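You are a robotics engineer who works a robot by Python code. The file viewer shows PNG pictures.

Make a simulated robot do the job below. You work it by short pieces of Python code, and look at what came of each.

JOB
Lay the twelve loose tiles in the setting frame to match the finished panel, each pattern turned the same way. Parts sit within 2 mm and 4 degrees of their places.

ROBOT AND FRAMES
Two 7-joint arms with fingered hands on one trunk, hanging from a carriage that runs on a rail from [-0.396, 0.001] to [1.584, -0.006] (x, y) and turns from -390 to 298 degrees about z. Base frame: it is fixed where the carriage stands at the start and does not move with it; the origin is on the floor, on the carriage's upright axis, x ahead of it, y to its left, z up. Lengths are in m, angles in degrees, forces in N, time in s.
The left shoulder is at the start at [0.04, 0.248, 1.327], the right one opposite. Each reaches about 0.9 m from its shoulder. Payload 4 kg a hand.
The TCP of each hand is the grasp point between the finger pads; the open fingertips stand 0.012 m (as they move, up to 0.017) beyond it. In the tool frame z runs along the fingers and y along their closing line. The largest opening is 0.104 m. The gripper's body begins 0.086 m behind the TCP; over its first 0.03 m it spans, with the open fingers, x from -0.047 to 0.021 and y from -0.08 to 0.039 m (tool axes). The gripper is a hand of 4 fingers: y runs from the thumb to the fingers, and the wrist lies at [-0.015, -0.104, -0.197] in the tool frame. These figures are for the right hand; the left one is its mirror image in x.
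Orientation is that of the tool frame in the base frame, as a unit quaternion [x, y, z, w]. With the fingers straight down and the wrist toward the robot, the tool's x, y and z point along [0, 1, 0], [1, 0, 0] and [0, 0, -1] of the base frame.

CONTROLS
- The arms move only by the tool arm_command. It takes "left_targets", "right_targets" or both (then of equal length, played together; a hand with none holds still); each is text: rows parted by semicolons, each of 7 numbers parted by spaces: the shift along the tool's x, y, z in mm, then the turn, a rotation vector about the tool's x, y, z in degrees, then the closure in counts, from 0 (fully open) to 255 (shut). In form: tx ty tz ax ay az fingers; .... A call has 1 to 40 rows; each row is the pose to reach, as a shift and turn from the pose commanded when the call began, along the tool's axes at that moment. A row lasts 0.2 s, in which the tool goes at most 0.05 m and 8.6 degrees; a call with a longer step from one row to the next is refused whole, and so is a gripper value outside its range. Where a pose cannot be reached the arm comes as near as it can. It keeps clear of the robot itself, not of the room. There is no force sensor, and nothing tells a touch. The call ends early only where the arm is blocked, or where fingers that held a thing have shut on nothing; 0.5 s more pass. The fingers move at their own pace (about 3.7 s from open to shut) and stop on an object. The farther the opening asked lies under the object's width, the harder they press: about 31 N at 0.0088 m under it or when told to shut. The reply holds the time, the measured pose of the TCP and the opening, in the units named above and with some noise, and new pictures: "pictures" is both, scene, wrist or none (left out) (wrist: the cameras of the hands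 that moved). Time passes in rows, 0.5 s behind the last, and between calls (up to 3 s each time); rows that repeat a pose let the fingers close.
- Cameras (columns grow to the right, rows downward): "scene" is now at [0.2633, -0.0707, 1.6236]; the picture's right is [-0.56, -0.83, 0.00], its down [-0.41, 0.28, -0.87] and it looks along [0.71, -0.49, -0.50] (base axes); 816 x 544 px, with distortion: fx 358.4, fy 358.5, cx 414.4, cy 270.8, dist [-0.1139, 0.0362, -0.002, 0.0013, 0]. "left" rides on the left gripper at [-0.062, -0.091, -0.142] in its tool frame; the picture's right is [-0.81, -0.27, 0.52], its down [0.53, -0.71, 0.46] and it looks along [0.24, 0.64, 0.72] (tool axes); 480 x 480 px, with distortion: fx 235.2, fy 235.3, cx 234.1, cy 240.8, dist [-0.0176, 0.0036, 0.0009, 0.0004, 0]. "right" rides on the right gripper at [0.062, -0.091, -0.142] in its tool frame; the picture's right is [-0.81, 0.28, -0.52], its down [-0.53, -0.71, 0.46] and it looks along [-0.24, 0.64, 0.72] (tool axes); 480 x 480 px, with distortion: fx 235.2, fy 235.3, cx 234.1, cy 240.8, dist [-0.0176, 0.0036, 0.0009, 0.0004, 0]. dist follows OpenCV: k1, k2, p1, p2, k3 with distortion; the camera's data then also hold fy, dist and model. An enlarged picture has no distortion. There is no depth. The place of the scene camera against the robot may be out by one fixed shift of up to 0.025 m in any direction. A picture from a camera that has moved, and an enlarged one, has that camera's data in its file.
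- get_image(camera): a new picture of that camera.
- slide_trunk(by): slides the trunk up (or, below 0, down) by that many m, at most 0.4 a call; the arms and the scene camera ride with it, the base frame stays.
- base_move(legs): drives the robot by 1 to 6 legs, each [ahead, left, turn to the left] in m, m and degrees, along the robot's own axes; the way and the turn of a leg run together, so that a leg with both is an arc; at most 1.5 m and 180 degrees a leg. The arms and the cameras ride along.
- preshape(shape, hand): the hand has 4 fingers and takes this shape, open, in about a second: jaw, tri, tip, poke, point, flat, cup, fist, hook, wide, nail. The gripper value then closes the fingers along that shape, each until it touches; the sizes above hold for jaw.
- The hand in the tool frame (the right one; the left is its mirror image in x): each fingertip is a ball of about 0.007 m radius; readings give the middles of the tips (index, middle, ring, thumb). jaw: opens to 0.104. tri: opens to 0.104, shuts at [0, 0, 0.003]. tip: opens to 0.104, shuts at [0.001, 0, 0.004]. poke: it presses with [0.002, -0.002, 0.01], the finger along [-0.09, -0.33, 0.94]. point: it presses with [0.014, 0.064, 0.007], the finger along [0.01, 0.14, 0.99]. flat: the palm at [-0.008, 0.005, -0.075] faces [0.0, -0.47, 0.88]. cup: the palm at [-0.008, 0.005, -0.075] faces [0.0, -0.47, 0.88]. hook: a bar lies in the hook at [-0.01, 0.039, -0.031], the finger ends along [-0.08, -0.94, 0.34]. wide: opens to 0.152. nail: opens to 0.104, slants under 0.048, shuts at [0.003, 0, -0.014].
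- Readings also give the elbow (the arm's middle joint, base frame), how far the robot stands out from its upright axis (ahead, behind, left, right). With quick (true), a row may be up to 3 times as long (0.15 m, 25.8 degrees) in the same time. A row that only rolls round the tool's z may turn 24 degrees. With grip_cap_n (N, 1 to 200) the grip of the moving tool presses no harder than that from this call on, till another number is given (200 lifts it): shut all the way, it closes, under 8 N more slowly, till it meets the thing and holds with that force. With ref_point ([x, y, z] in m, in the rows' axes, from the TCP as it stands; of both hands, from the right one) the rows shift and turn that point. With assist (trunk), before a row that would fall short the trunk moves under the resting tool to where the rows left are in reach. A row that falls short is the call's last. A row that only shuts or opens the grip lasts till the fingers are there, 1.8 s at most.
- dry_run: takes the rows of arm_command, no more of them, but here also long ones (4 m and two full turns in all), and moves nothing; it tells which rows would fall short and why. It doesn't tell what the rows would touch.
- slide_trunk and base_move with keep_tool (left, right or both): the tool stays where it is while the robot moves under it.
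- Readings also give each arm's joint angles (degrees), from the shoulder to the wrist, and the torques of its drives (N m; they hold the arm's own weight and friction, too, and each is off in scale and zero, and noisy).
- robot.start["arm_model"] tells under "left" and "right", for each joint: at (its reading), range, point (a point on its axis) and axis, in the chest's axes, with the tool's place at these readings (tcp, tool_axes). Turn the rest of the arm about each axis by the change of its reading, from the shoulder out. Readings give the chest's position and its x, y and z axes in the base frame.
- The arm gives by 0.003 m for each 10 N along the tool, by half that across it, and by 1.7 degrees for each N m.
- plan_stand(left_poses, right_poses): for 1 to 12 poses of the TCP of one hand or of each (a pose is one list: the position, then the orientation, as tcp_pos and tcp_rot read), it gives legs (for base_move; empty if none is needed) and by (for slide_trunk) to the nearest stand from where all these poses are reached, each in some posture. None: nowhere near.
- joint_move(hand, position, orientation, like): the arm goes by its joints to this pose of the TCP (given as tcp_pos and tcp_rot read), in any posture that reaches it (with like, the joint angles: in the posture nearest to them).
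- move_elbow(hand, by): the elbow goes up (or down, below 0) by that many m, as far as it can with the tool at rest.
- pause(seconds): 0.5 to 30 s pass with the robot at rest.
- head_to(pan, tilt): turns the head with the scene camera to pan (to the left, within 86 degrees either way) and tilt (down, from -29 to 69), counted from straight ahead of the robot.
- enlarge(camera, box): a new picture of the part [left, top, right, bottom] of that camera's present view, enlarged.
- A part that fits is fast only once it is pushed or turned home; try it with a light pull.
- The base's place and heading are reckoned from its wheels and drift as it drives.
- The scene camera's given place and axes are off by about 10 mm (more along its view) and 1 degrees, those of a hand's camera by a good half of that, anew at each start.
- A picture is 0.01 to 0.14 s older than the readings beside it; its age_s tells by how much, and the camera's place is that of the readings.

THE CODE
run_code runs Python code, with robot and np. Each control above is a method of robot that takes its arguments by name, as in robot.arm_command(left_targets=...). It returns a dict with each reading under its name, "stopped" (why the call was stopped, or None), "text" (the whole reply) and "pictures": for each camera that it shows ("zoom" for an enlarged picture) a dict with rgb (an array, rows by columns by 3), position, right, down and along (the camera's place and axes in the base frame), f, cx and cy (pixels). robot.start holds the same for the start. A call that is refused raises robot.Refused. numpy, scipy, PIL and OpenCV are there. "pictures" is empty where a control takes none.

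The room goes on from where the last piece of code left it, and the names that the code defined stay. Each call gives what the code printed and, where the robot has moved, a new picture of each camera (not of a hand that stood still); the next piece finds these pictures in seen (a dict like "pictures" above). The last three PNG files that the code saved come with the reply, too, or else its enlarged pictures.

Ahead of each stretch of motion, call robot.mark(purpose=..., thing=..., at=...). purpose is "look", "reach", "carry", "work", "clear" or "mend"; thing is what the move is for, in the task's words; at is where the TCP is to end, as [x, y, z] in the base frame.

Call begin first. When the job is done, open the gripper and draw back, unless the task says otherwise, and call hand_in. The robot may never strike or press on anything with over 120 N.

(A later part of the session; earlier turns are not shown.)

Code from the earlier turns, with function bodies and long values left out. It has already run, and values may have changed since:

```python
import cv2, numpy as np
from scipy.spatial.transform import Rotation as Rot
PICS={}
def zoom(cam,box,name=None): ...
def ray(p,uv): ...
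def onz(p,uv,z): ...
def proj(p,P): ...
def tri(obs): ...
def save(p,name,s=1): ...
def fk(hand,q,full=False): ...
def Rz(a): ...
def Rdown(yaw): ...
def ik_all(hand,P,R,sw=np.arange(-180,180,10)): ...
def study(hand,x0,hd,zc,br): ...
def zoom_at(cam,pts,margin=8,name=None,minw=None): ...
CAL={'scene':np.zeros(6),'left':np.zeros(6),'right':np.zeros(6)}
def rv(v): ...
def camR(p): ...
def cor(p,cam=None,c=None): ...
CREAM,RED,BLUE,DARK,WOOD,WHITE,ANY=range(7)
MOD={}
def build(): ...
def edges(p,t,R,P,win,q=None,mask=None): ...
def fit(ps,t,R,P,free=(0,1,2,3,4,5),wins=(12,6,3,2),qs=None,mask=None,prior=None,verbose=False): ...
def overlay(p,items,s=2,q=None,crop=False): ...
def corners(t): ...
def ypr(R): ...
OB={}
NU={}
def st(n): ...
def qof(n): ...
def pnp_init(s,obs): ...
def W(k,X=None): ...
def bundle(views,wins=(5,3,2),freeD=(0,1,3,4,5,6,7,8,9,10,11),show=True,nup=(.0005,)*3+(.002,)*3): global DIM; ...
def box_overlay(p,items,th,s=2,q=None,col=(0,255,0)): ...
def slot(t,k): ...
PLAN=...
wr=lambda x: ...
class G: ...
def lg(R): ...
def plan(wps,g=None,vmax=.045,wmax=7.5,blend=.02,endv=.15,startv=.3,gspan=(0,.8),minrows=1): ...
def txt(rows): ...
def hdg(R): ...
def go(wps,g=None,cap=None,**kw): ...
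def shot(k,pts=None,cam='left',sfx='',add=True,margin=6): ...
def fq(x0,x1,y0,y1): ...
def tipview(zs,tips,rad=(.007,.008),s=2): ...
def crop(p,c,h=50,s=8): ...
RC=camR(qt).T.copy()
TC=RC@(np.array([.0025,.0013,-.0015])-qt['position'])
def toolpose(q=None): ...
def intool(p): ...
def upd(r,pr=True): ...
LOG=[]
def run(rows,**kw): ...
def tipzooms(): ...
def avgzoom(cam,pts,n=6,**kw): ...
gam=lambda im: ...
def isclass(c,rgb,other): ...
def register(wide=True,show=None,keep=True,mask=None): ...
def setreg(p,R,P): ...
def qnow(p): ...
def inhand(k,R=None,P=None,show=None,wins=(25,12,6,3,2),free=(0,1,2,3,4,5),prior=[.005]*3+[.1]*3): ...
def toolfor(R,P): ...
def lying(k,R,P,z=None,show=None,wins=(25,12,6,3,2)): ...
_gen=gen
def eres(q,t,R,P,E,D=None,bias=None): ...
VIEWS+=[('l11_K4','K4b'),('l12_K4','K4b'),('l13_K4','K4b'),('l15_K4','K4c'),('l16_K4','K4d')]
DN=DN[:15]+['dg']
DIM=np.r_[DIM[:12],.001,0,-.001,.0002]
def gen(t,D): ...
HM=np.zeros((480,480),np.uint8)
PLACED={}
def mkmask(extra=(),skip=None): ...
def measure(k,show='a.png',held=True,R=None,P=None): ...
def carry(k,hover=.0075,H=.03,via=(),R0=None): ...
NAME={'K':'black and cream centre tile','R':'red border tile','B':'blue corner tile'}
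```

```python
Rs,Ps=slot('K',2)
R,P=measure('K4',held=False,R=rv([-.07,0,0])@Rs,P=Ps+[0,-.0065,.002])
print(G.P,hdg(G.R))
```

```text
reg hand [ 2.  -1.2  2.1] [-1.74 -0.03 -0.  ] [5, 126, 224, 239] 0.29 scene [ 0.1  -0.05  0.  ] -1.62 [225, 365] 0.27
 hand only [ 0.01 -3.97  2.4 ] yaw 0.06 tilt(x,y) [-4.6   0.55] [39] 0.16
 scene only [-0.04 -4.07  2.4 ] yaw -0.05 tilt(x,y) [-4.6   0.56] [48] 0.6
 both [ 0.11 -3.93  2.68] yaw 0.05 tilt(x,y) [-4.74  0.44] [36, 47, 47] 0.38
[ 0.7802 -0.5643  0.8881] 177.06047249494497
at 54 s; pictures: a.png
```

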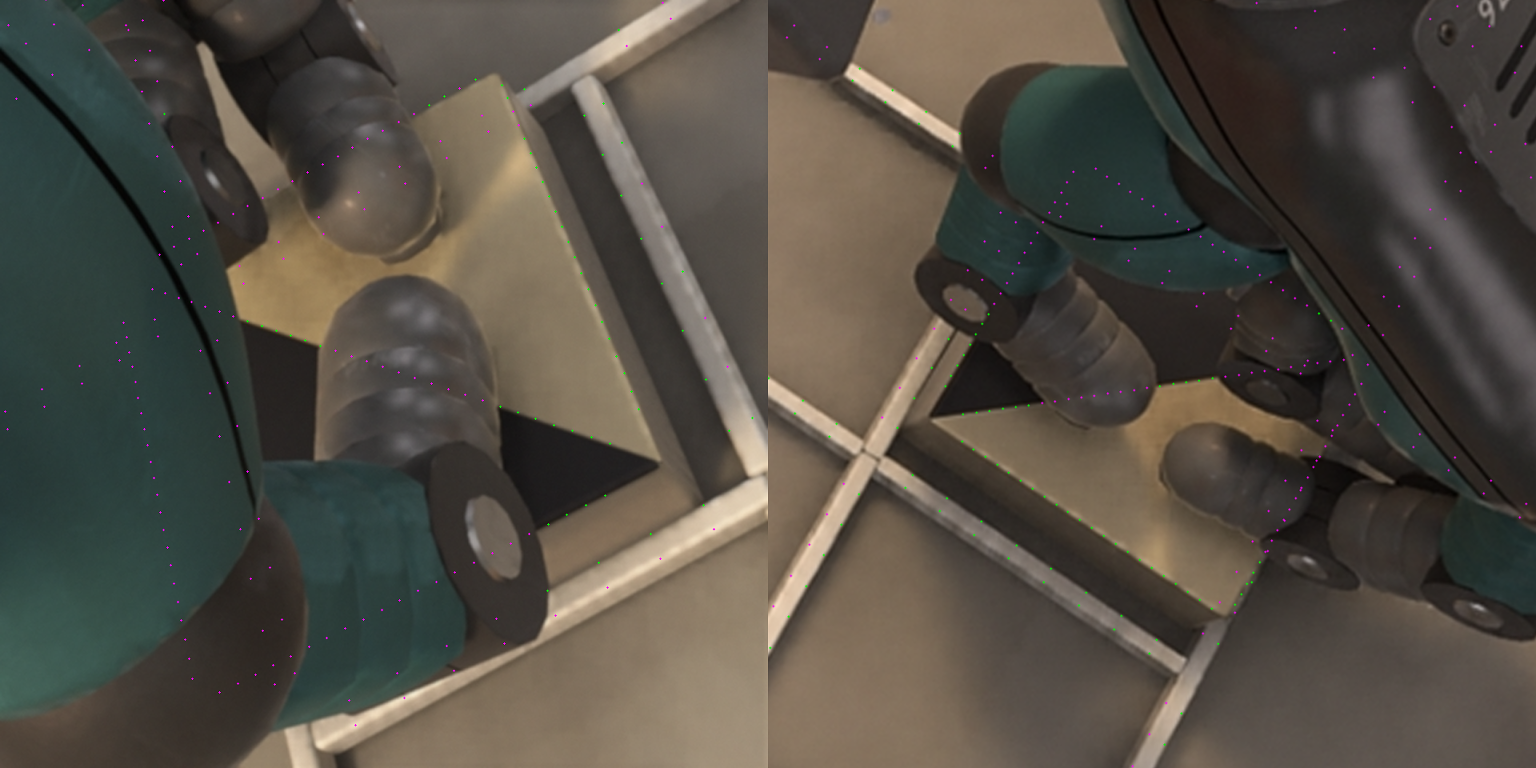

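```python
TC=TC+RC@np.array([-.0021,-.003,-.0052])
G.R,G.P=toolpose(qnow(PICS['l%d_K4'%G.n]))
RF,PF=OB['F'];HF=ypr(RF)[0]
Rp=Rdown(HF-180);tip=np.array([-.002,-.007,-.0143])   # thumb ball, shut
def at(dx,dy,z): return Ps+RF@[dx,dy,z-DIM[2]]-Rp@tip
robot.mark(purpose='mend',thing=NAME['K'],at=at(.002,-.033,.0135).tolist())
go([(at(.002,-.015,.036),Rp),(at(.002,-.045,.036),Rp),(at(.002,-.045,.0135),Rp),(at(.002,-.0332,.0135),Rp)],vmax=.012,blend=.003,endv=.1)
R,P=measure('K4',held=False,R=Rs,P=Ps)
```

```text
st 20 t 56.6 stop None P [ 0.7819 -0.603   0.8803] (read [-2.2  0.1 -7.5]) hd 178.32 z [0.003  0.0042] w 0.0 tips [ -5.    4.3 -13.7  -1.4  -8.  -15.3] 
   q [59.0, 5.8, -87.9, 29.1, 113.7, -41.0, -67.6] elb [1.0976, -0.3941, 1.2404] chest 1.4044 tq [20.13, -1.51, 0.89, 0.74, 0.78, -0.12, 0.0]
   miss mm [ 1.7 -0.8 -0.1] deg [ 0.24 -0.17 -0.05]
reg hand [ 0.8 -0.3  0.7] [-1.67  0.05 -0.1 ] [24, 146, 218, 215] 0.27 scene [-0.02  0.07  0.  ] -1.65 [265, 381] 0.3
 hand only [0.65 0.52 1.13] yaw 0.11 tilt(x,y) [-0.78  0.15] [111] 0.47
 scene only [0.52 0.43 1.13] yaw -0.01 tilt(x,y) [-0.78  0.15] [112] 0.53
 both [0.58 0.48 1.08] yaw 0.02 tilt(x,y) [-0.6   0.22] [81, 111, 111] 0.47
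at 57 s; pictures: scene, left, a.png
```

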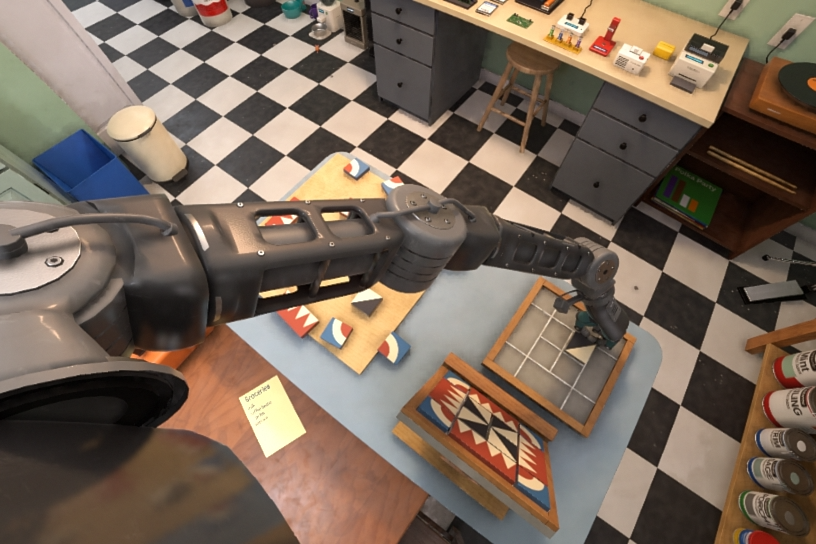

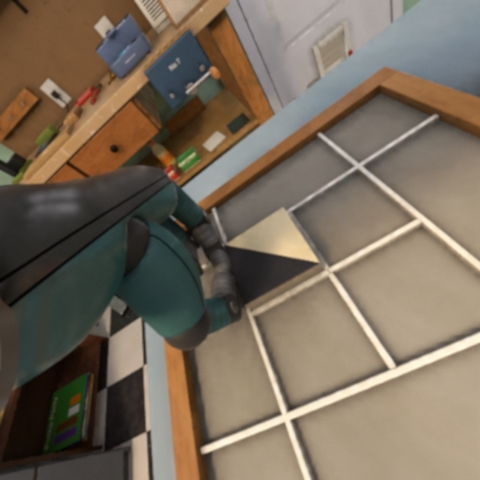

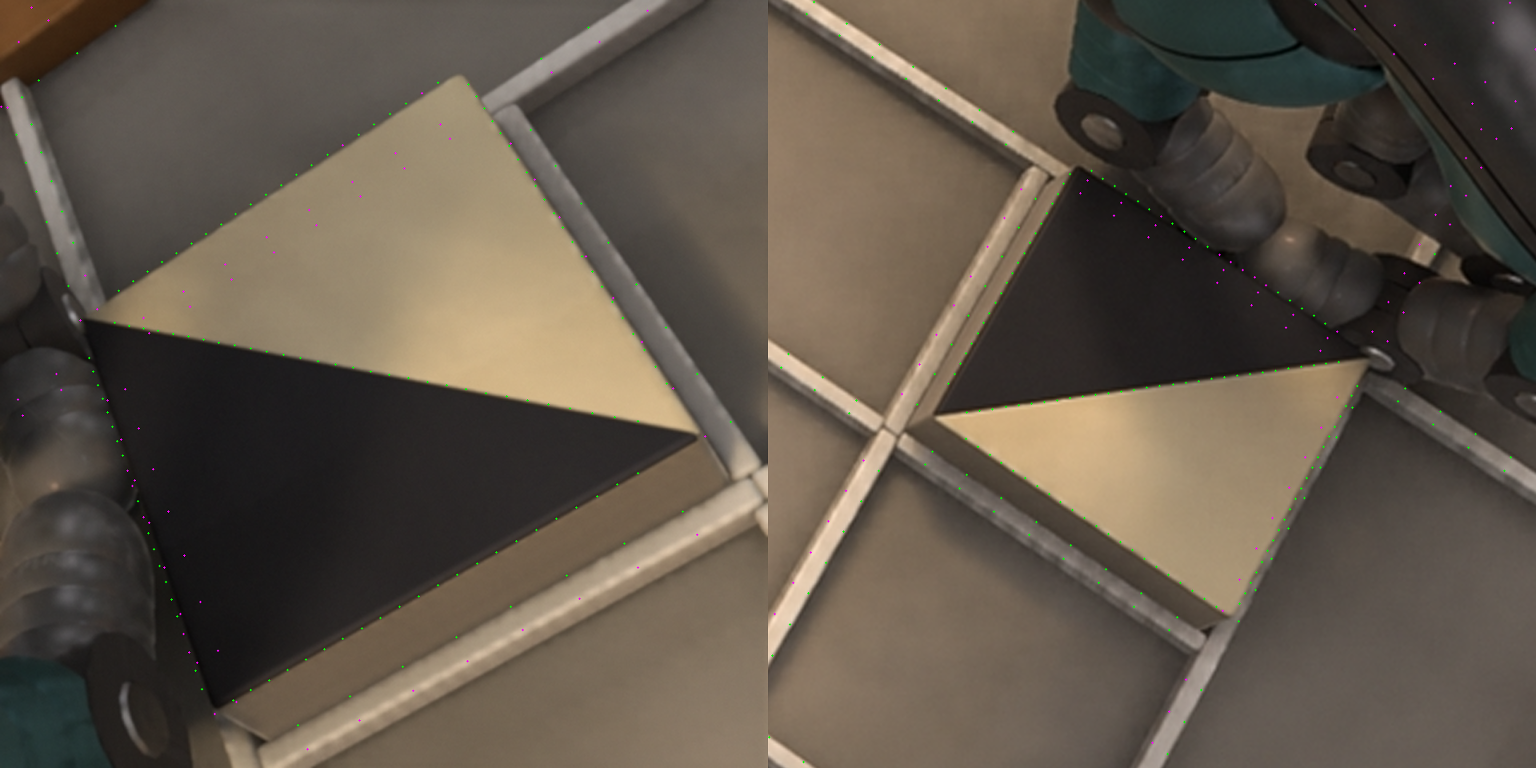

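```python
DIM[2]=.014;PLACED['K4']=(R,P)
PLAN.update({'K1':(1,-180),'K3':(0,-90),'K2':(3,-180)})
def pickhd(k):
    Rs,Ps=slot(k[0],PLAN[k][0]);return PLAN[k][1]+ypr(OB['F'][0])[0]-wr(ypr(Rs)[0]-ypr(OB[k][0])[0])
def pickR(k,R=None):
    R=OB[k][0] if R is None else R;Rs,Ps=slot(k[0],PLAN[k][0]);return R@Rs.T@Rdown(PLAN[k][1]+ypr(OB['F'][0])[0])
robot.mark(purpose='clear',thing=NAME['K'],at=(G.P+[.03,0,.045]).tolist())
go([(G.P+[0,-.003,.004],G.R),(G.P+[0,-.003,.03],G.R),(G.P+[.03,0,.045],G.R)],blend=.004,vmax=.025,endv=.4)
r=robot.preshape(shape='tip',hand='left');G.g=0;upd(r)
PLACED['K4']=measure('K4',held=False,R=R,P=P,show='b.png')
k='K1';robot.mark(purpose='reach',thing=NAME['K'],at=OB[k][1].tolist())
rows=plan([(OB[k][1]+[-.02,0,.055],pickR(k)),(OB[k][1]+[0,0,.025],pickR(k))],g=92,gspan=(0,.6));print(pickhd(k),len(rows),robot.dry_run(left_targets=txt(rows))['text'])
run(rows)
R2,P2=lying(k,*OB[k],show='a.png')
```

```text
st 21 t 57.9 stop None P [ 0.8102 -0.6032  0.9236] (read [-0.7  2.  -6. ]) hd 178.16 z [0.0005 0.0011] w 0.0 tips [ -5.    4.3 -13.7  -1.4  -8.  -15.3] 
   q [64.8, 19.7, -94.8, 52.3, 110.8, -37.7, -54.1] elb [1.1678, -0.4292, 1.2654] chest 1.4039 tq [20.16, 0.49, 3.6, 0.04, 0.59, 0.25, 0.02]
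   miss mm [-0.9 -0.4 -1.1] deg [-0.13  0.04 -0.2 ]
st 22 t 58.8 stop None P [ 0.8101 -0.6031  0.9235] (read [-0.7  1.9 -6.1]) hd 178.14 z [0.0007 0.0023] w 0.0952 tips [ -0.2  55.2   2.7  -0.7 -58.1   1.5] 
   q [64.7, 19.6, -94.7, 52.1, 110.8, -37.8, -54.2] elb [1.1678, -0.4292, 1.2654] chest 1.4039 tq [20.44, 0.63, 3.04, 0.43, 0.54, 0.38, 0.07]
reg hand [ 0.9 -1.5 -0.2] [-1.77  0.07 -0.03] [40, 132, 139, 261] 0.29 scene [0.03 0.   0.  ] -1.63 [270, 385] 0.29
 hand only [ 0.65  0.51 -0.03] yaw -0.02 tilt(x,y) [0.05 0.05] [118] 0.27
 scene only [ 0.42  0.38 -0.03] yaw -0.04 tilt(x,y) [0.05 0.05] [118] 0.33
 both [ 0.48  0.38 -0.18] yaw 0.01 tilt(x,y) [-0.04  0.17] [83, 118, 118] 0.38
-225.38 13 every row is in reach
left fingertips at the last pose, as now bent (base frame): [[1.213, -0.552, 0.906], [1.247, -0.599, 0.957], [1.238, -0.613, 0.965], [1.293, -0.633, 0.908]]
st 23 t 62.2 stop None P [ 1.2522 -0.5931  0.9187] (read [-1.3  1.7 -8.2]) hd 134.95 z [-0.0051 -0.0007] w 0.0677 tips [ -0.1  40.4   3.8  -0.7 -40.8   2.7] 
   q [54.7, 58.6, -86.1, 55.6, 123.6, -78.7, -129.2] elb [1.3853, -0.3848, 1.2939] chest 1.4045 tq [13.96, 8.13, 2.59, -0.98, 0.6, -0.4, 0.11]
   miss mm [ 1.7 -2.2  3.7] deg [-0.04  0.29  0.33]
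tile K1 [ 1.2507 -0.5916  0.8915] [44.57  0.    0.  ] [77] 0.21 sd [0.12 0.04 0.2  1.58] | in tool [-0.07  2.04 27.28] normal deg [0.23 0.18] yaw 0.38
at 62 s; pictures: scene, left, b.png, a.png
```

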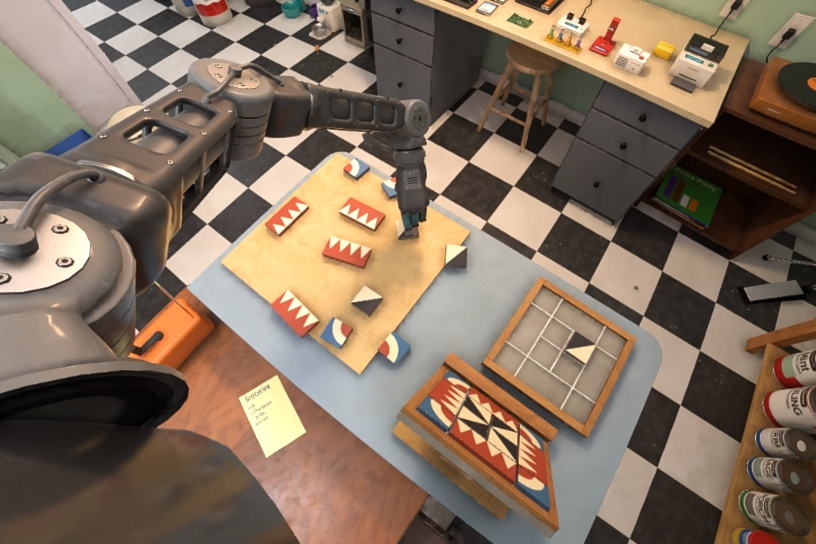

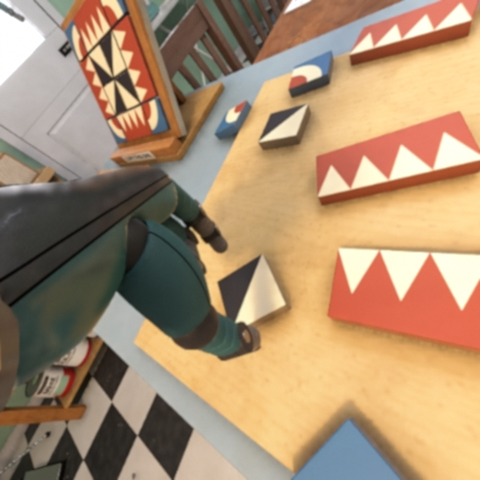

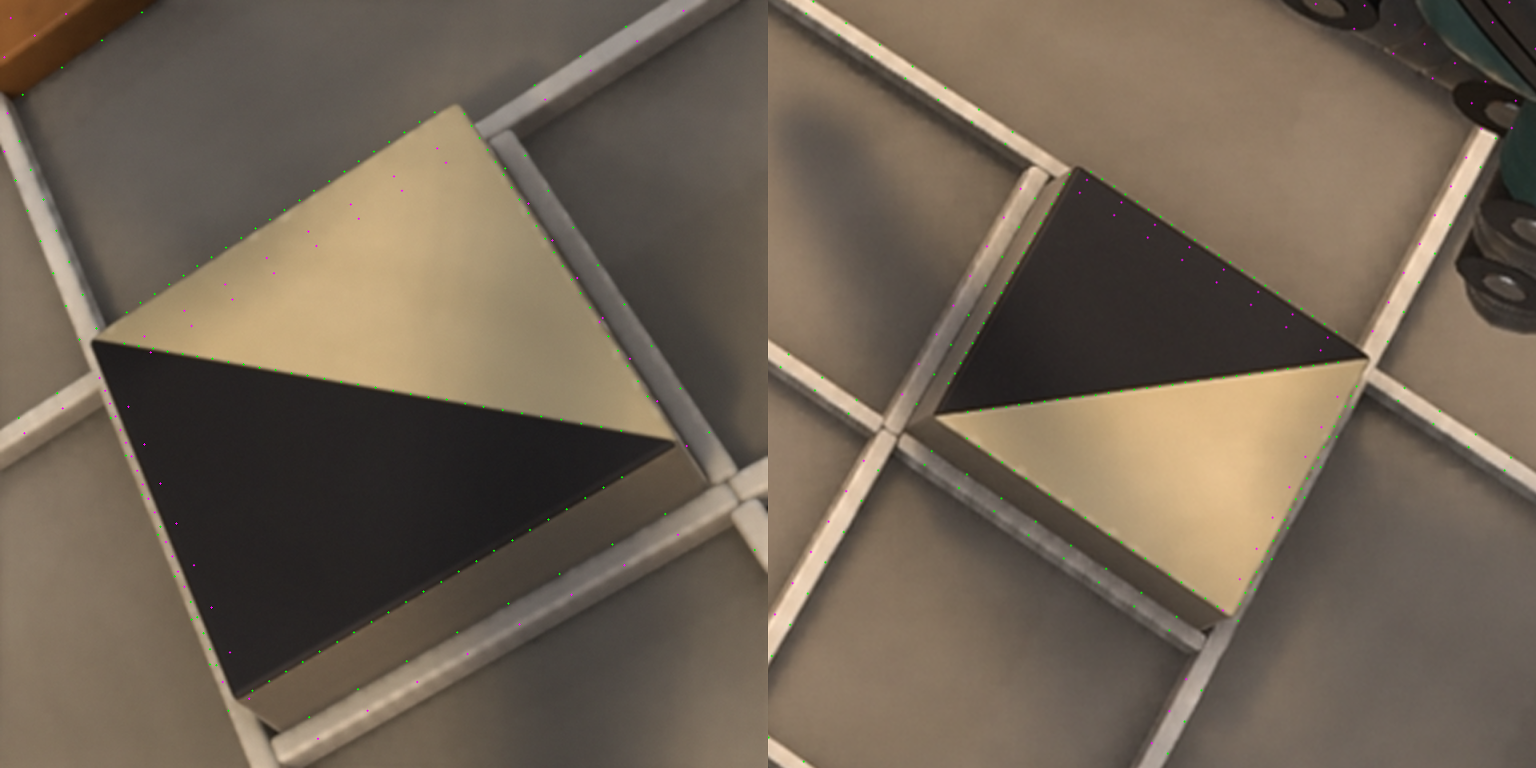

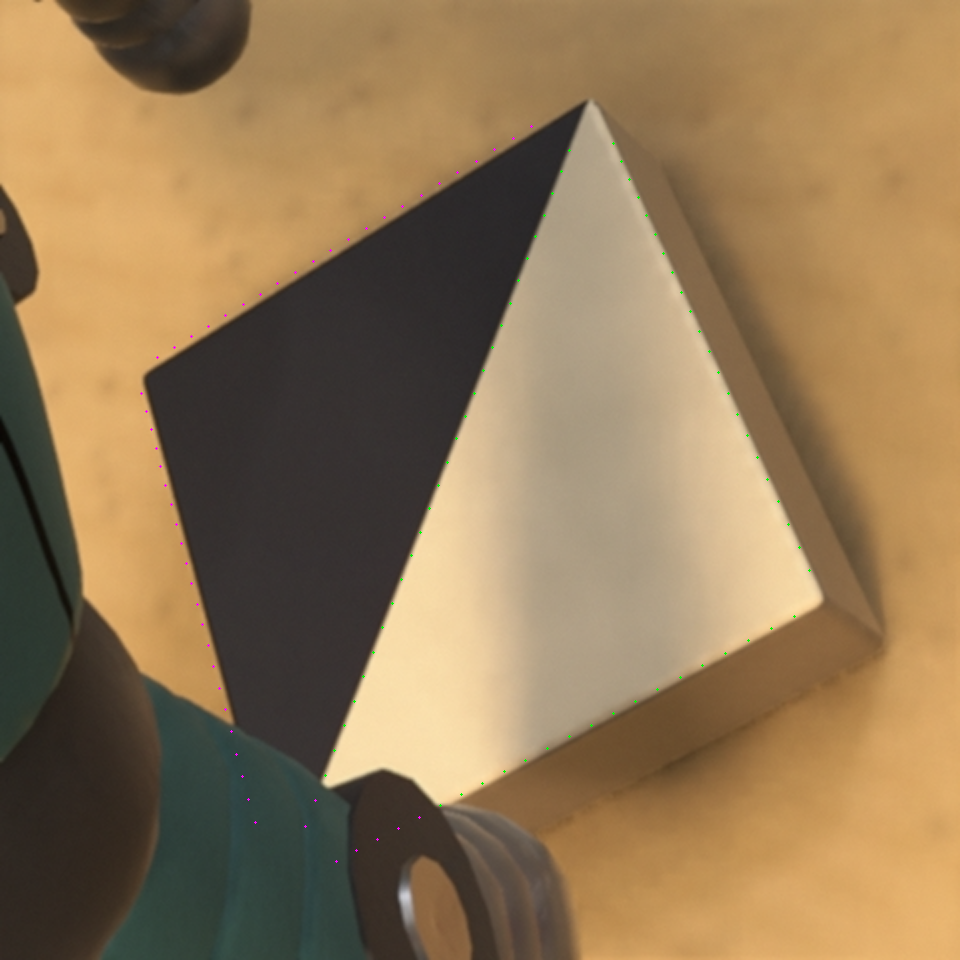

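```python
def bevel(t,q,R,P,I=slice(None),D=None):
    D=DIM if D is None else D;m=MOD[t];X=m['B'][I]@D
    if t!='F':
        fn=m['fn'][I];v=R.T@(q['position']-P)-X;al=np.arctan2((v*fn).sum(1),v[:,2])[:,None];ez=np.abs(fn).sum(1)[:,None]*np.array([0,0,1.])
        X=X+np.where(al<0,D[12]*((np.cos(al)-1)*fn+(-np.sin(al)-1)*ez),D[13]*fn+D[14]*ez)
    return X@R.T+P
def edges(p,t,R,P,win,q=None,mask=None):
    q=q or cor(p);m=MOD[t];X=bevel(t,q,R,P)
    if '_g' not in p: p['_g']=cv2.GaussianBlur(p['rgb'].astype(np.float32),(0,0),0.7)
    im=p['_g'];H,W=im.shape[:2]
    v=q['position']-X;dist=np.linalg.norm(v,axis=1);cs=((m['fn']@R.T)*v).sum(1)/dist
    ok=(m['vis']==0)|((m['vis']==-1)&(cs<0.0))|((m['vis']==-2)&(cs<0.02))|((m['vis']==1)&(cs>0.25))
    if q['cam']=='scene' or dist.min()>.3: ok|=(m['vis']==-2)&((m['fn']@R.T)[:,1]>.5)
    uv=proj(q,X);tg=proj(q,X+m['T']@R.T*1e-3)-uv;tg/=np.linalg.norm(tg,axis=1,keepdims=True)
    nn=np.stack([-tg[:,1],tg[:,0]],1);nn*=np.sign(((proj(q,X+m['n']@R.T*1e-3)-uv)*nn).sum(1))[:,None]
    mg=6;ok&=(uv[:,0]>mg)&(uv[:,0]<W-mg)&(uv[:,1]>mg)&(uv[:,1]<H-mg)&(-v@q['along']>0.02)
    mask=mask or p.get('mask')
    if mask is not None: ok&=mask(q,X)
    idx=np.where(ok)[0]
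    if len(idx)==0: return idx,np.zeros((0,2)),np.zeros((0,2))
    off=np.arange(-win-3.5,win+3.51,.5);pr=0
    for k in (-1.5,0,1.5):
        pt=(uv[idx,None]+off[None,:,None]*nn[idx,None]+k*tg[idx,None]).astype(np.float32)
        pr=pr+cv2.remap(im,pt[...,0],pt[...,1],cv2.INTER_LINEAR,borderMode=cv2.BORDER_REPLICATE)/3
    gr=np.zeros(pr.shape[:2]);gr[:,2:-2]=np.linalg.norm(pr[:,4:]-pr[:,:-4],axis=2)/2
    ins=np.roll(pr,-6,1);out=np.roll(pr,6,1);I=[];U=[];Nn=[]
    for j,i in enumerate(idx):
        g=gr[j];c=(g>=np.roll(g,1))&(g>np.roll(g,-1))&(g>4)&(np.abs(off)<=win)&isclass(m['ci'][i],ins[j],out[j])&isclass(m['co'][i],out[j],ins[j])
        if m['ci'][i] in (RED,BLUE): c&=~isclass(m['ci'][i],out[j],ins[j])
        if not c.any(): continue
        k=np.argmax(c*g*np.exp(-(off/win)**2));w_=np.clip(g[k-3:k+4]-.6*g[k],0,None)
        o=(w_*off[k-3:k+4]).sum()/w_.sum()
        I.append(i);U.append(uv[i]+o*nn[i]);Nn.append(nn[i])
    return np.array(I,int),np.array(U).reshape(-1,2),np.array(Nn).reshape(-1,2)
def overlay(p,items,s=2,q=None,crop=False):
    q=q or cor(p);im=cv2.resize(p['rgb'],None,fx=s,fy=s,interpolation=cv2.INTER_CUBIC);al=[]
    for t,R,P in items:
        uv=proj(q,bevel(t,q,R,P));E=edges(p,t,R,P,2,q);al.append(uv)
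        for i,u in enumerate(uv):
            if np.abs(u).max()<5000 and (t!='F' or i in E[0]): cv2.circle(im,tuple(np.round((u+.5)*s-.5).astype(int).tolist()),1,(0,255,0) if i in E[0] else (255,0,255),-1)
    if crop:
        c=np.vstack(al).mean(0)*s;im=cv2.getRectSubPix(im,(crop,crop),(float(c[0]),float(c[1])))
    return im
for kk in ('K1','R2','R3','K2','B3','R4'): shot(kk)
VIEWS+=[('l%d_F%d'%(n,j),'F') for n in (19,20,22) for j in (1,2,3)]
bundle(VIEWS,wins=(20,10,5,3,2),freeD=(0,1,3,4,5,6,7,8,9,10,11,12,13,14,15),nup=(.001,)*3+(.0015,)*3,show=False)
MR=Rot.from_matrix([l[4].T@camR(PICS[[n for n in PICS if st(n)=='l%d'%l[0]][0]]) for l in LOG if any(st(n)=='l%d'%l[0] for n in PICS)]).mean().as_matrix()
RCn=(MR@rv(CAL['left'][3:])).T;print('RC change',np.degrees(lg(RCn.T@RC)));RC=RCn
G.R,G.P=toolpose(qnow(PICS['l%d_K1'%G.n]));R2,P2=lying('K1',*OB['K1'])
save(np.hstack([zoom('left',[40,0,220,180])['rgb'],zoom('left',[100,115,180,195])['rgb']]),'a.png',1.6)
```

```text
{'s': 49.84, 'L': 104.0, 'th': 14.0, 'tooth': 32.35, 'r1': 24.95, 'r2': 42.37, 'p': 54.0, 'w': 2.58, 'h': 3.59, 'a': 106.78, 'bo': 121.64, 'H': 7.54, 'rb': 1.03, 'du': -0.05, 'dw': -0.44, 'dg': 0.31} sd s 0.09392751295203283 {'scene': 0.18, 'left': 0.39, 'right': 0.25}
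scene [  1.2244  11.7574  27.871    0.9603  11.5902 -13.2429] sd [0.7 1.7 3.4 0.4 0.9 1.8]
left [-2.0635  0.0989 -1.1024  2.6376 -3.676  -0.8744] sd [1.9 1.7 2.6 1.1 1.  1.5]
l0 [ 1.9 -0.3  0.4  0.1 -2.7  0.1]
l1 [ 0.5  0.3 -0.3  0.  -1.8  1.1]
l11 [ 0.6  0.1 -0.5 -0.9 -0.3 -0.4]
l12 [-0.4 -0.3  0.8  0.1  1.4  1.2]
l13 [ 0.5 -0.3 -0.7 -0.3  0.4 -0.4]
l15 [ 0.2  0.8 -0.9  0.2  0.8 -0.7]
l16 [-1.1 -1.1  0.3 -0.1 -0.  -0.9]
l17 [-0.1  0.3 -0.4 -0.   0.7 -0.1]
l19 [ 0.7 -0.   1.7 -0.6 -0.3 -1.2]
l20 [-0.2  0.7  0.   0.1 -0.8 -0.2]
l22 [ 0.4 -0.6 -0.7 -1.3 -0.7 -1.2]
l23 [ 0.6  0.4  0.5  2.3 -0.7  0.4]
l3 [-0.9 -0.3 -1.1  0.8  0.2  0.3]
l5 [-0.5  0.5  0.5  0.2  1.8  0.8]
l8 [-0.6 -0.3  1.1 -0.  -0.5  0.6]
l9 [ 0.1  0.1 -0.5 -0.5 -0.2  0.6]
r0 [10.5 -3.3  6.5  2.9  5.9 -2. ]
s0 [ 1.8  6.2 -3.2  0.5 -0.5  0.8]
s1 [ 0.  0.  0.  0.  0. -0.]
B1 [ 1.469  -0.6622  0.8907] [176.21   0.     0.  ] [  1.    1.1 100. ]
B2 [ 1.351  -0.6708  0.8907] [64.84  0.    0.  ] [  0.9   0.9 100. ]
B3 [ 1.2171 -0.2977  0.8907] [8.49 0.   0.  ] [  0.7   0.7 100. ]
B4 [ 1.1009 -0.3445  0.8867] [178.57   0.11 -11.62] [0.6 0.6 3.6]
F [ 0.8144 -0.5418  0.8818] [-1.51  0.    0.  ] [0.6 0.6 3.6]
K1 [ 1.2501 -0.5907  0.8907] [44.74  0.    0.  ] [  0.7   0.7 100. ]
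K2 [ 1.2107 -0.3905  0.8907] [1.38 0.   0.  ] [  0.6   0.7 100. ]
K3 [ 1.1149 -0.5984  0.8887] [ 32.33  -0.24 -12.71] [0.6 0.6 3.6]
K4 [ 1.0528 -0.5131  0.8816] [-131.13    0.      0.  ] [0.5 0.5 3.6]
K4b [ 1.0594 -0.5054  0.8814] [-129.94    0.      0.  ] [0.5 0.5 3.6]
K4c [ 1.0601 -0.5045  0.8817] [-128.99    0.      0.  ] [0.6 0.6 3.6]
K4d [ 1.0598 -0.5051  0.8816] [-128.78    0.      0.  ] [0.6 0.6 3.6]
R1 [ 1.5106 -0.4464  0.8907] [-90.12   0.     0.  ] [  1.    1.1 100. ]
R2 [ 1.3642 -0.56    0.8907] [-174.22    0.      0.  ] [  0.8   0.9 100. ]
R3 [ 1.3245 -0.4569  0.8907] [17.27  0.    0.  ] [  0.7   0.8 100. ]
R4 [ 1.3181 -0.2758  0.8907] [-6.52  0.    0.  ] [  0.8   0.9 100. ]
RC change [-0.032   0.0531 -0.1545]
tile K1 [ 1.2502 -0.5907  0.8908] [44.73  0.    0.  ] [106] 0.17 sd [0.1  0.04 0.14 1.41] | in tool [-0.09  1.92 27.14] normal deg [0.18 0.3 ] yaw 0.13
at 62 s; pictures: a.png
```

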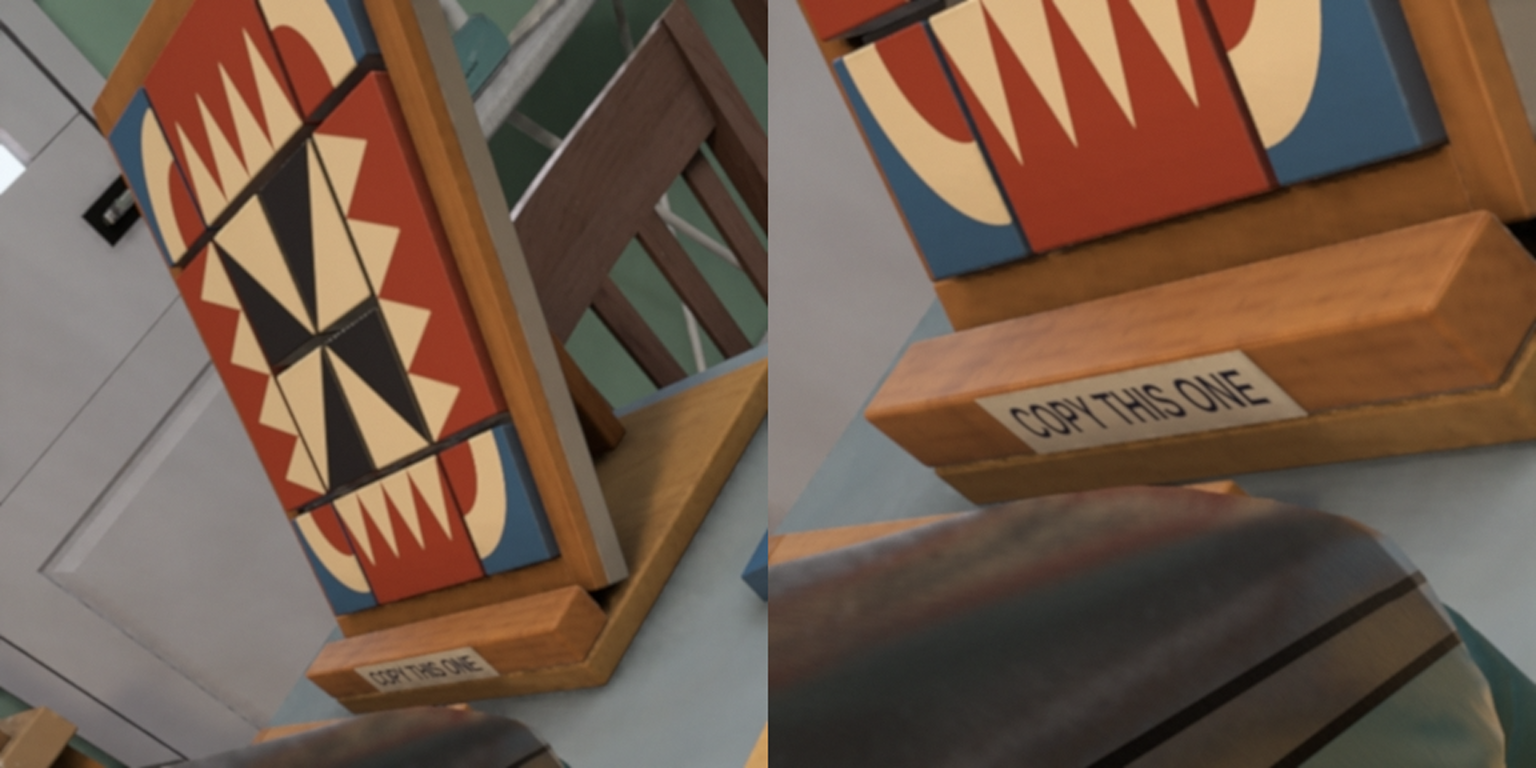

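```python
PLACED['K4']=(slot('K',2)[0],slot('K',2)[1]+[.0005,.0004,0])
def grasp(k,R,P,depth=.0002,cap=10,off=(0,-.0005),Rg=None,show='a.png'):
    Rg=pickR(k,R) if Rg is None else Rg;Pg=P-Rg@[off[0],off[1],-depth]
    robot.mark(purpose='reach',thing=NAME[k[0]],at=Pg.tolist())
    rows=plan([(Pg-Rg@[0,0,.012],Rg),(Pg,Rg)],vmax=.014,blend=.003,endv=.1)+[(Pg,Rg,255)];run(rows,grip_cap_n=cap)
    return inhand(k,R,P,show)
R2,P2=grasp('K1',R2,P2)
```

```text
st 24 t 65.2 stop None P [ 1.2505 -0.5897  0.8901] (read [-0.7 -0.5 -5.6]) hd 134.39 z [ 0.0085 -0.0019] w 0.044 tips [ -0.1  28.3   4.1   0.  -31.1   3.1] 
   q [52.5, 55.1, -85.8, 50.8, 122.9, -77.7, -131.5] elb [1.3691, -0.3879, 1.2763] chest 1.4045 tq [14.9, 9.39, 2.43, -0.97, 0.65, -0.51, 0.1]
   miss mm [ 0.7  0.6 -0.5] deg [-0.11 -0.49 -0.33]
tile K1 [ 1.2513 -0.591   0.8908] [45.07  0.   -0.18] [73] 0.18 sd [0.28 0.1  0.4  4.11 5.95 2.5 ] | in tool [ 0.39 -1.44 -0.67] normal deg [-0.14 -0.3 ] yaw -0.68
at 65 s; pictures: scene, left, a.png
```

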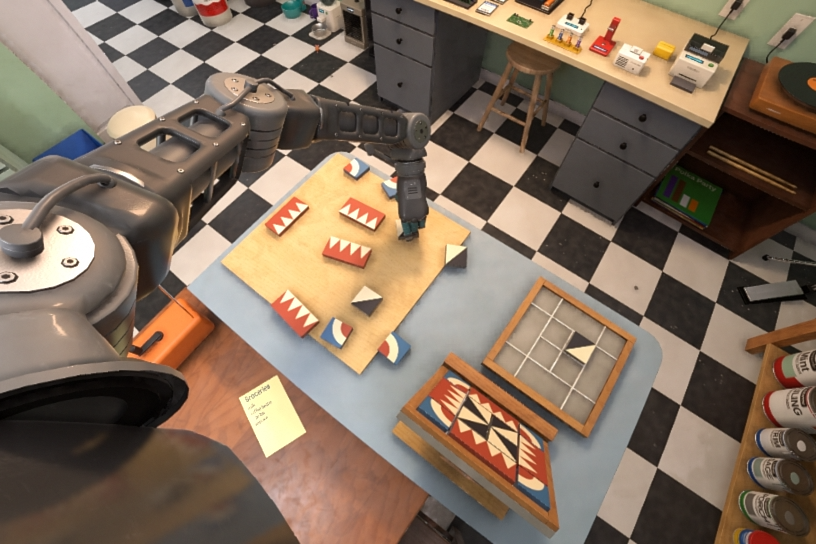

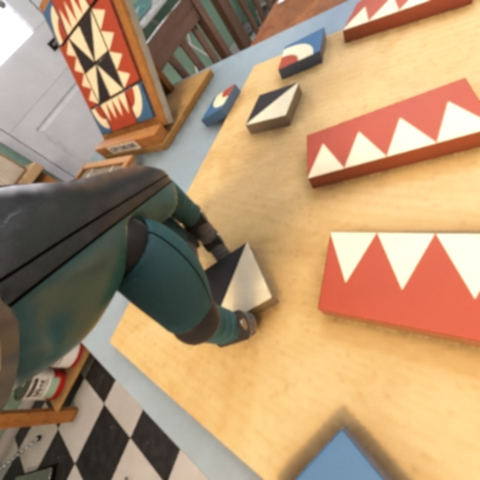

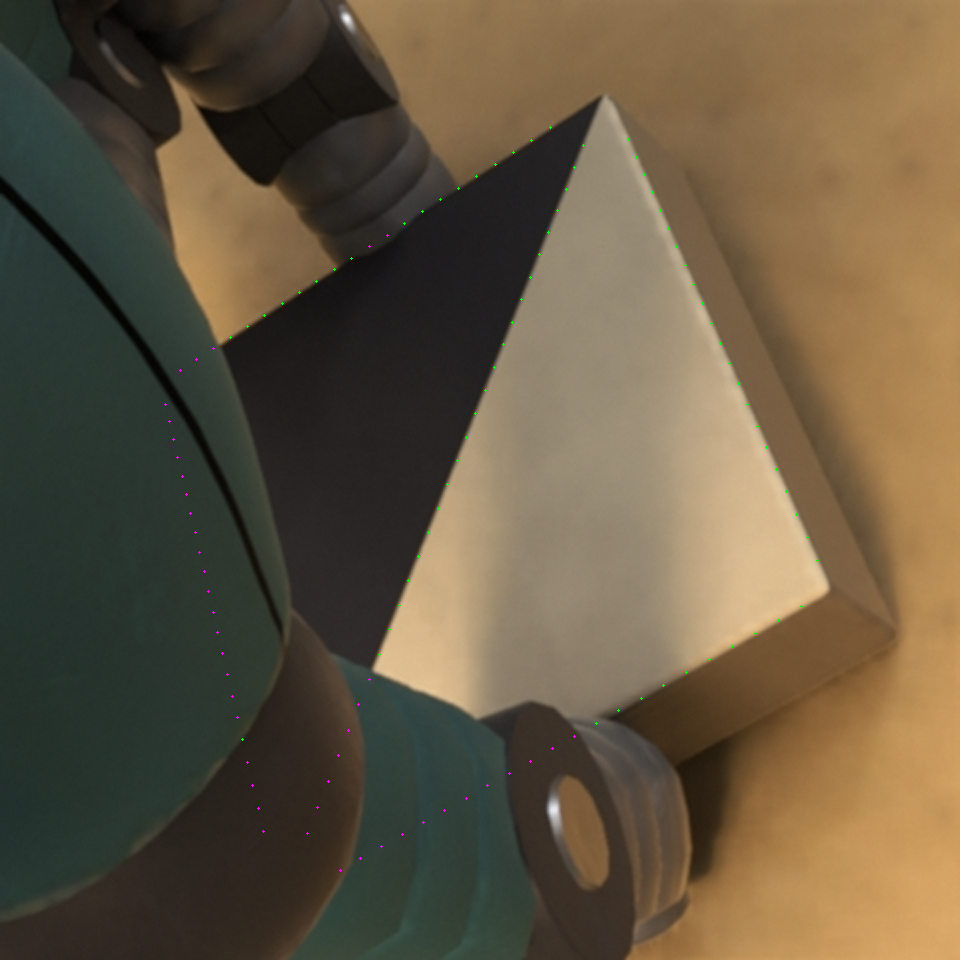

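```python
carry('K1',hover=.008);measure('K1');
```

```text
st 25 t 69.3 stop None P [ 0.7855 -0.5148  0.9038] (read [ 0.6  1.1 -7.9]) hd 177.86 z [0.0058 0.0046] w 0.0437 tips [  0.2  28.8   4.3   0.  -31.1   3.1] 
   q [64.8, 21.6, -102.1, 68.4, 95.4, -28.5, -31.9] elb [1.1808, -0.4324, 1.2639] chest 1.4042 tq [19.01, 0.26, 4.69, 0.99, 0.44, 0.65, 0.11]
   miss mm [-1.2 -1.1  0.7] deg [ 0.13 -0.03  0.04]
reg hand [-1.6  0.3  0. ] [-1.5  -0.07 -0.1 ] [29, 64, 180, 181] 0.25 scene [ 0.13 -0.16  0.  ] -1.5 [234, 300] 0.3
 hand only [ 0.28 -1.36  8.43] yaw -0.34 tilt(x,y) [0.2 0.3] [67] 0.18
 scene only [-0.16 -1.09  8.43] yaw -0.34 tilt(x,y) [0.2 0.3] [84] 0.56
 both [-0.38 -1.59  7.41] yaw -0.43 tilt(x,y) [0.21 0.83] [67, 82, 82] 0.47
 in tool [ 0.57 -0.56  0.66] normal deg [-0.16 -1.06]
at 69 s; pictures: scene, left, a.png
```

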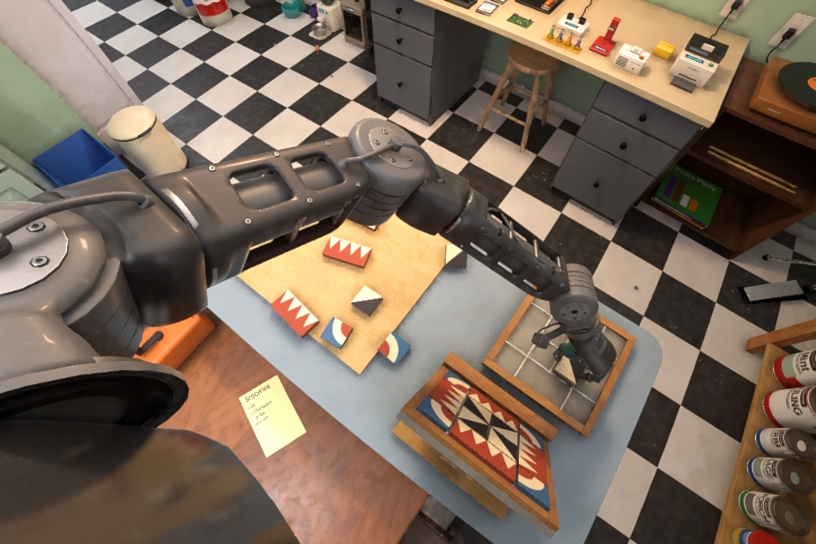

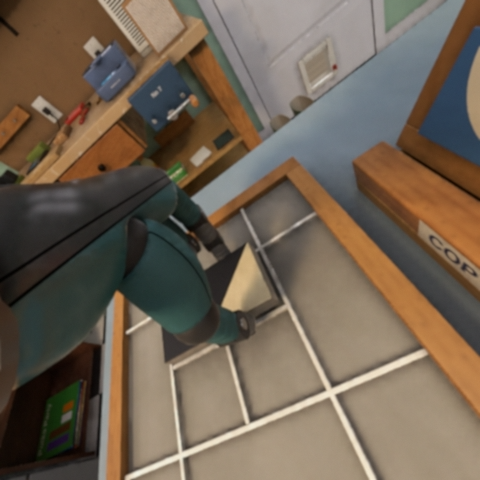

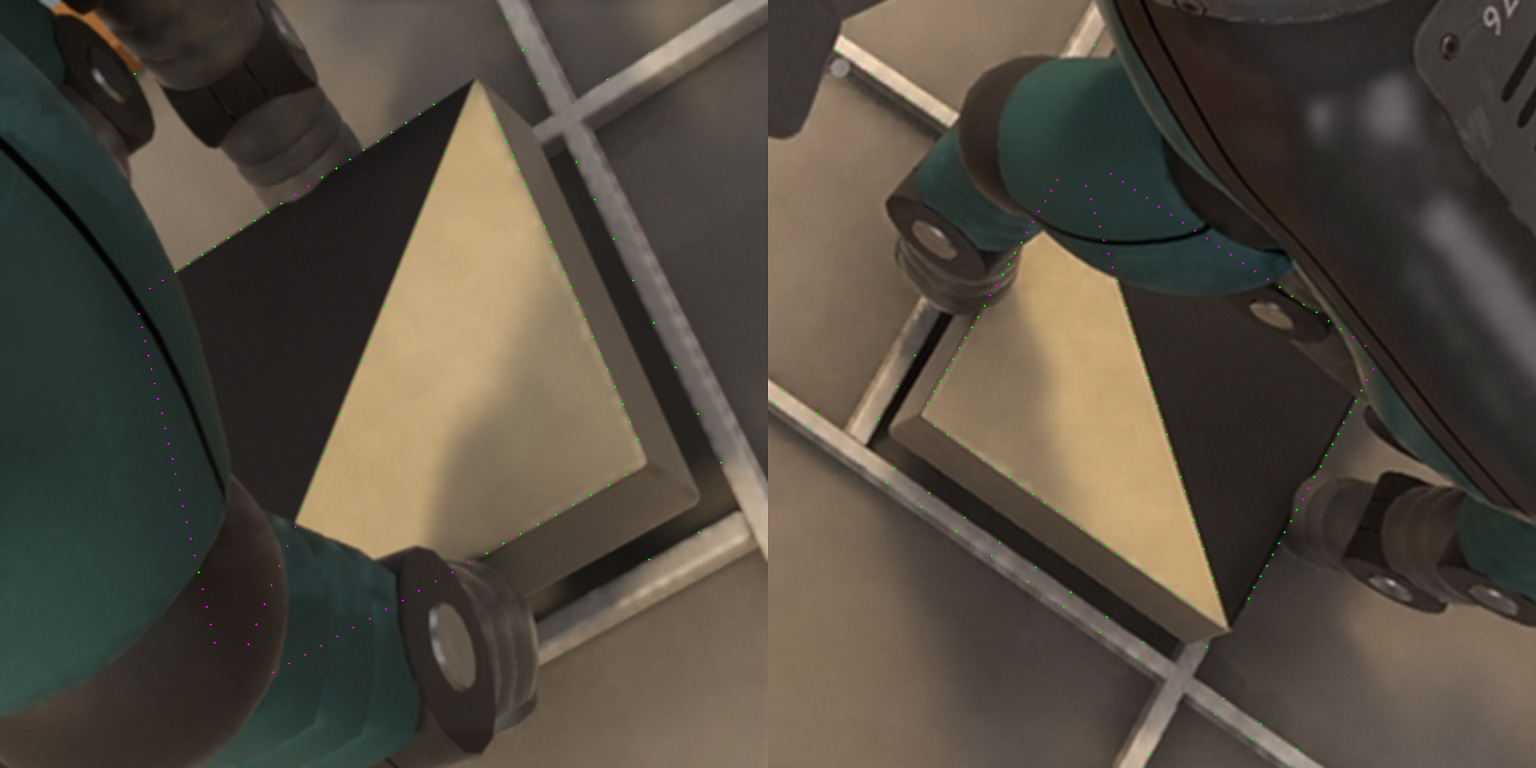

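```python
CAPS=[((0,-.031,.003),(0,-.037,-.02),.012),((0,-.037,-.02),(.005,-.03,-.05),.014),((.005,-.03,-.05),(.012,-.025,-.085),.023),((0,.029,.004),(-.005,.045,-.04),.010),((-.005,.045,-.04),(-.005,.025,-.08),.012),((.010,.02,-.035),(.03,.02,-.04),.016),((.012,.025,-.085),(.015,-.06,-.14),.034),((-.062,-.091,-.15),(-.02,-.09,-.16),.022),((.015,-.06,-.14),(.015,-.11,-.21),.05)]
def handmask(mk):
    R,P=G.R.copy(),G.P.copy()
    def f(q,X):
        ok=mk(q,X)
        if q['cam']=='scene':
            d=q['position']-X;d/=np.linalg.norm(d,axis=1,keepdims=True)
            for A,B,r in CAPS:
                for u in np.linspace(0,1,6):
                    c=P+R@(np.array(A)*(1-u)+np.array(B)*u)-X;ok&=np.linalg.norm(np.cross(c,d),axis=1)>r
        return ok
    return f
def relslot(k,R,P):
    Rs,Ps=slot(k[0],PLAN[k][0]);RFw=OB['F'][0];w=RFw.T@np.degrees(lg(R@Rs.T));b=((corners(k[0])-[0,0,DIM[2]])@R.T+P-((corners(k[0])-[0,0,DIM[2]])@Rs.T+Ps))@RFw*1000
    return 'top %s bottom %s yaw %.2f tilt(x,y) %s z %.1f..%.1f'%((RFw.T@(P-Ps)*1000).round(2),b.mean(0)[:2].round(2),w[2],w[:2].round(2),b[:,2].min(),b[:,2].max())
def measure(k,show='a.png',held=True,R=None,P=None):
    if R is None: R,P=G.R@G.hR,G.P+G.R@G.hP
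    pt=shot(k,corners(k[0])@R.T+P,add=False,margin=10);R,P,i=fit([pt],k[0],R,P,wins=(25,12,6,3),prior=[.004]*3+[.08]*3,qs=[qnow(pt)],mask=mkmask(skip=k))
    mk=mkmask([(k[0],R,P)],skip=k);c=OB['F'][0].T@(P-OB['F'][1]);cx,cy=np.clip(c[:2],-.03,.03)
    ps=[shot('F',fq(*b),sfx=str(j),add=False,margin=0) for j,b in enumerate([(-.122,cx,-.122,cy),(-.122,cx,cy,.122),(cx,.122,-.122,cy),(cx,.122,cy,.122)])]
    RF,PF,iF=fit(ps,'F',*OB['F'],wins=(12,6,3,2),prior=[.002]*3+[.003]*3,mask=mk)
    q0=qnow(pt);setreg(ps[0],RF,PF);q=qnow(pt);A=camR(q)@camR(q0).T;R,P=A@R,A@(P-q0['position'])+q['position']
    for p in ps:p['mask']=mk
    s=shot(k,[P],cam='scene',add=False);s2=shot('F',fq(-.12,.12,-.12,.12),cam='scene',add=False)
    RS,PS,iS=fit([s,s2],'F',*OB['F'],free=(0,1,5),wins=(4,2,1.5),mask=handmask(mk));qs=cor(s);A=OB['F'][0]@RS.T;R0=camR(s)
    NU['s%d'%G.n]=np.r_[R0.T@(A@(qs['position']-PS)+OB['F'][1]-s['position']),lg(R0.T@A@camR(qs))]-CAL['scene']
    print('reg hand',((PF-OB['F'][1])*1000).round(1),ypr(RF),iF['n'],iF['rms'],'sd',(iF['sd']*1000).round(2),'scene',((PS-OB['F'][1])*1000).round(2),ypr(RS)[0],iS['n'],iS['rms'])
    mo=handmask(mkmask(skip=k))
    R,P,i=fit([pt],k[0],R,P,wins=(4,2),prior=[.004]*3+[.08]*3,qs=[q],mask=mo);print(' hand ',relslot(k,R,P),i['n'],i['rms'],'| in tool',(G.R.T@(P-G.P)*1000).round(2),np.degrees((G.R.T@R)[:2,2]).round(2))
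    R1,P1,i=fit([s],k[0],R,P,free=(0,1,5),wins=(4,2,1.5),prior=[.0005]*3+[.01]*3,qs=[qnow(s)],mask=mo);print(' scene',relslot(k,R1,P1),i['n'],i['rms'])
    P=(P+P1)/2
    if held: G.hR=G.R.T@R;G.hP=G.R.T@(P-G.P)
    G.tR,G.tP=R,P
    if show:
        it=[(k[0],R,P),('F',*OB['F'])];s['mask']=mo;im=overlay(s,it,3,qnow(s));c=proj(qnow(s),P)[0]*3
        save(np.hstack([overlay(pt,it,2,q),cv2.getRectSubPix(im,(960,960),(float(c[0]),float(c[1])))]),show,.8)
    return R,P
measure('K1',show=None)
Rs,Ps=slot('K',1)
go([toolfor(Rs,Ps+[0,0,.0065]),toolfor(Rs,Ps+[0,0,.0012])],vmax=.003,blend=0,startv=.6,endv=.4)
measure('K1');
```

```text
reg hand [-1.6  0.3 -0. ] [-1.5  -0.07 -0.08] [29, 64, 184, 183] 0.28 sd [0.05 0.04 0.09 0.64 1.05 0.52] scene [ 0.12 -0.15  0.  ] -1.5 [191, 243] 0.3
 hand  top [ 0.27 -1.38  8.43] bottom [ 0.2  -1.34] yaw -0.32 tilt(x,y) [0.17 0.3 ] z 8.2..8.6 [67] 0.19 | in tool [ 0.34 -1.22 -0.34] [-0.18 -0.54]
 scene top [-0.11 -1.11  8.43] bottom [-0.18 -1.07] yaw -0.32 tilt(x,y) [0.17 0.3 ] z 8.2..8.6 [54] 0.13
st 26 t 70.3 stop None P [ 0.7853 -0.5123  0.8983] (read [ 0.1  1.1 -8.5]) hd 178.26 z [ 0.0103 -0.0009] w 0.0435 tips [ -0.9  27.9   4.6   0.  -31.1   3.1] 
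   q [64.5, 21.0, -102.8, 67.9, 93.9, -27.5, -30.2] elb [1.176, -0.4245, 1.2611] chest 1.4043 tq [17.7, -0.83, 3.41, 1.2, 0.27, 0.67, 0.1]
   miss mm [-1.7  1.6  1.6] deg [-0.21 -0.05  0.09]
reg hand [-0.8  1.6  0.9] [-1.63  0.04 -0.16] [28, 63, 178, 180] 0.29 sd [0.05 0.04 0.08 0.62 1.03 0.53] scene [ 0.   -0.06  0.  ] -1.5 [187, 234] 0.33
 hand  top [-0.32 -0.33  2.34] bottom [-0.57 -0.34] yaw 0.15 tilt(x,y) [-0.05  1.03] z 1.9..2.8 [69] 0.24 | in tool [ 0.45 -1.61 -0.64] [ 0.03 -1.46]
 scene top [-0.64 -0.32  2.34] bottom [-0.89 -0.33] yaw 0.09 tilt(x,y) [-0.05  1.03] z 1.9..2.8 [51] 0.1
at 70 s; pictures: scene, left, a.png
```

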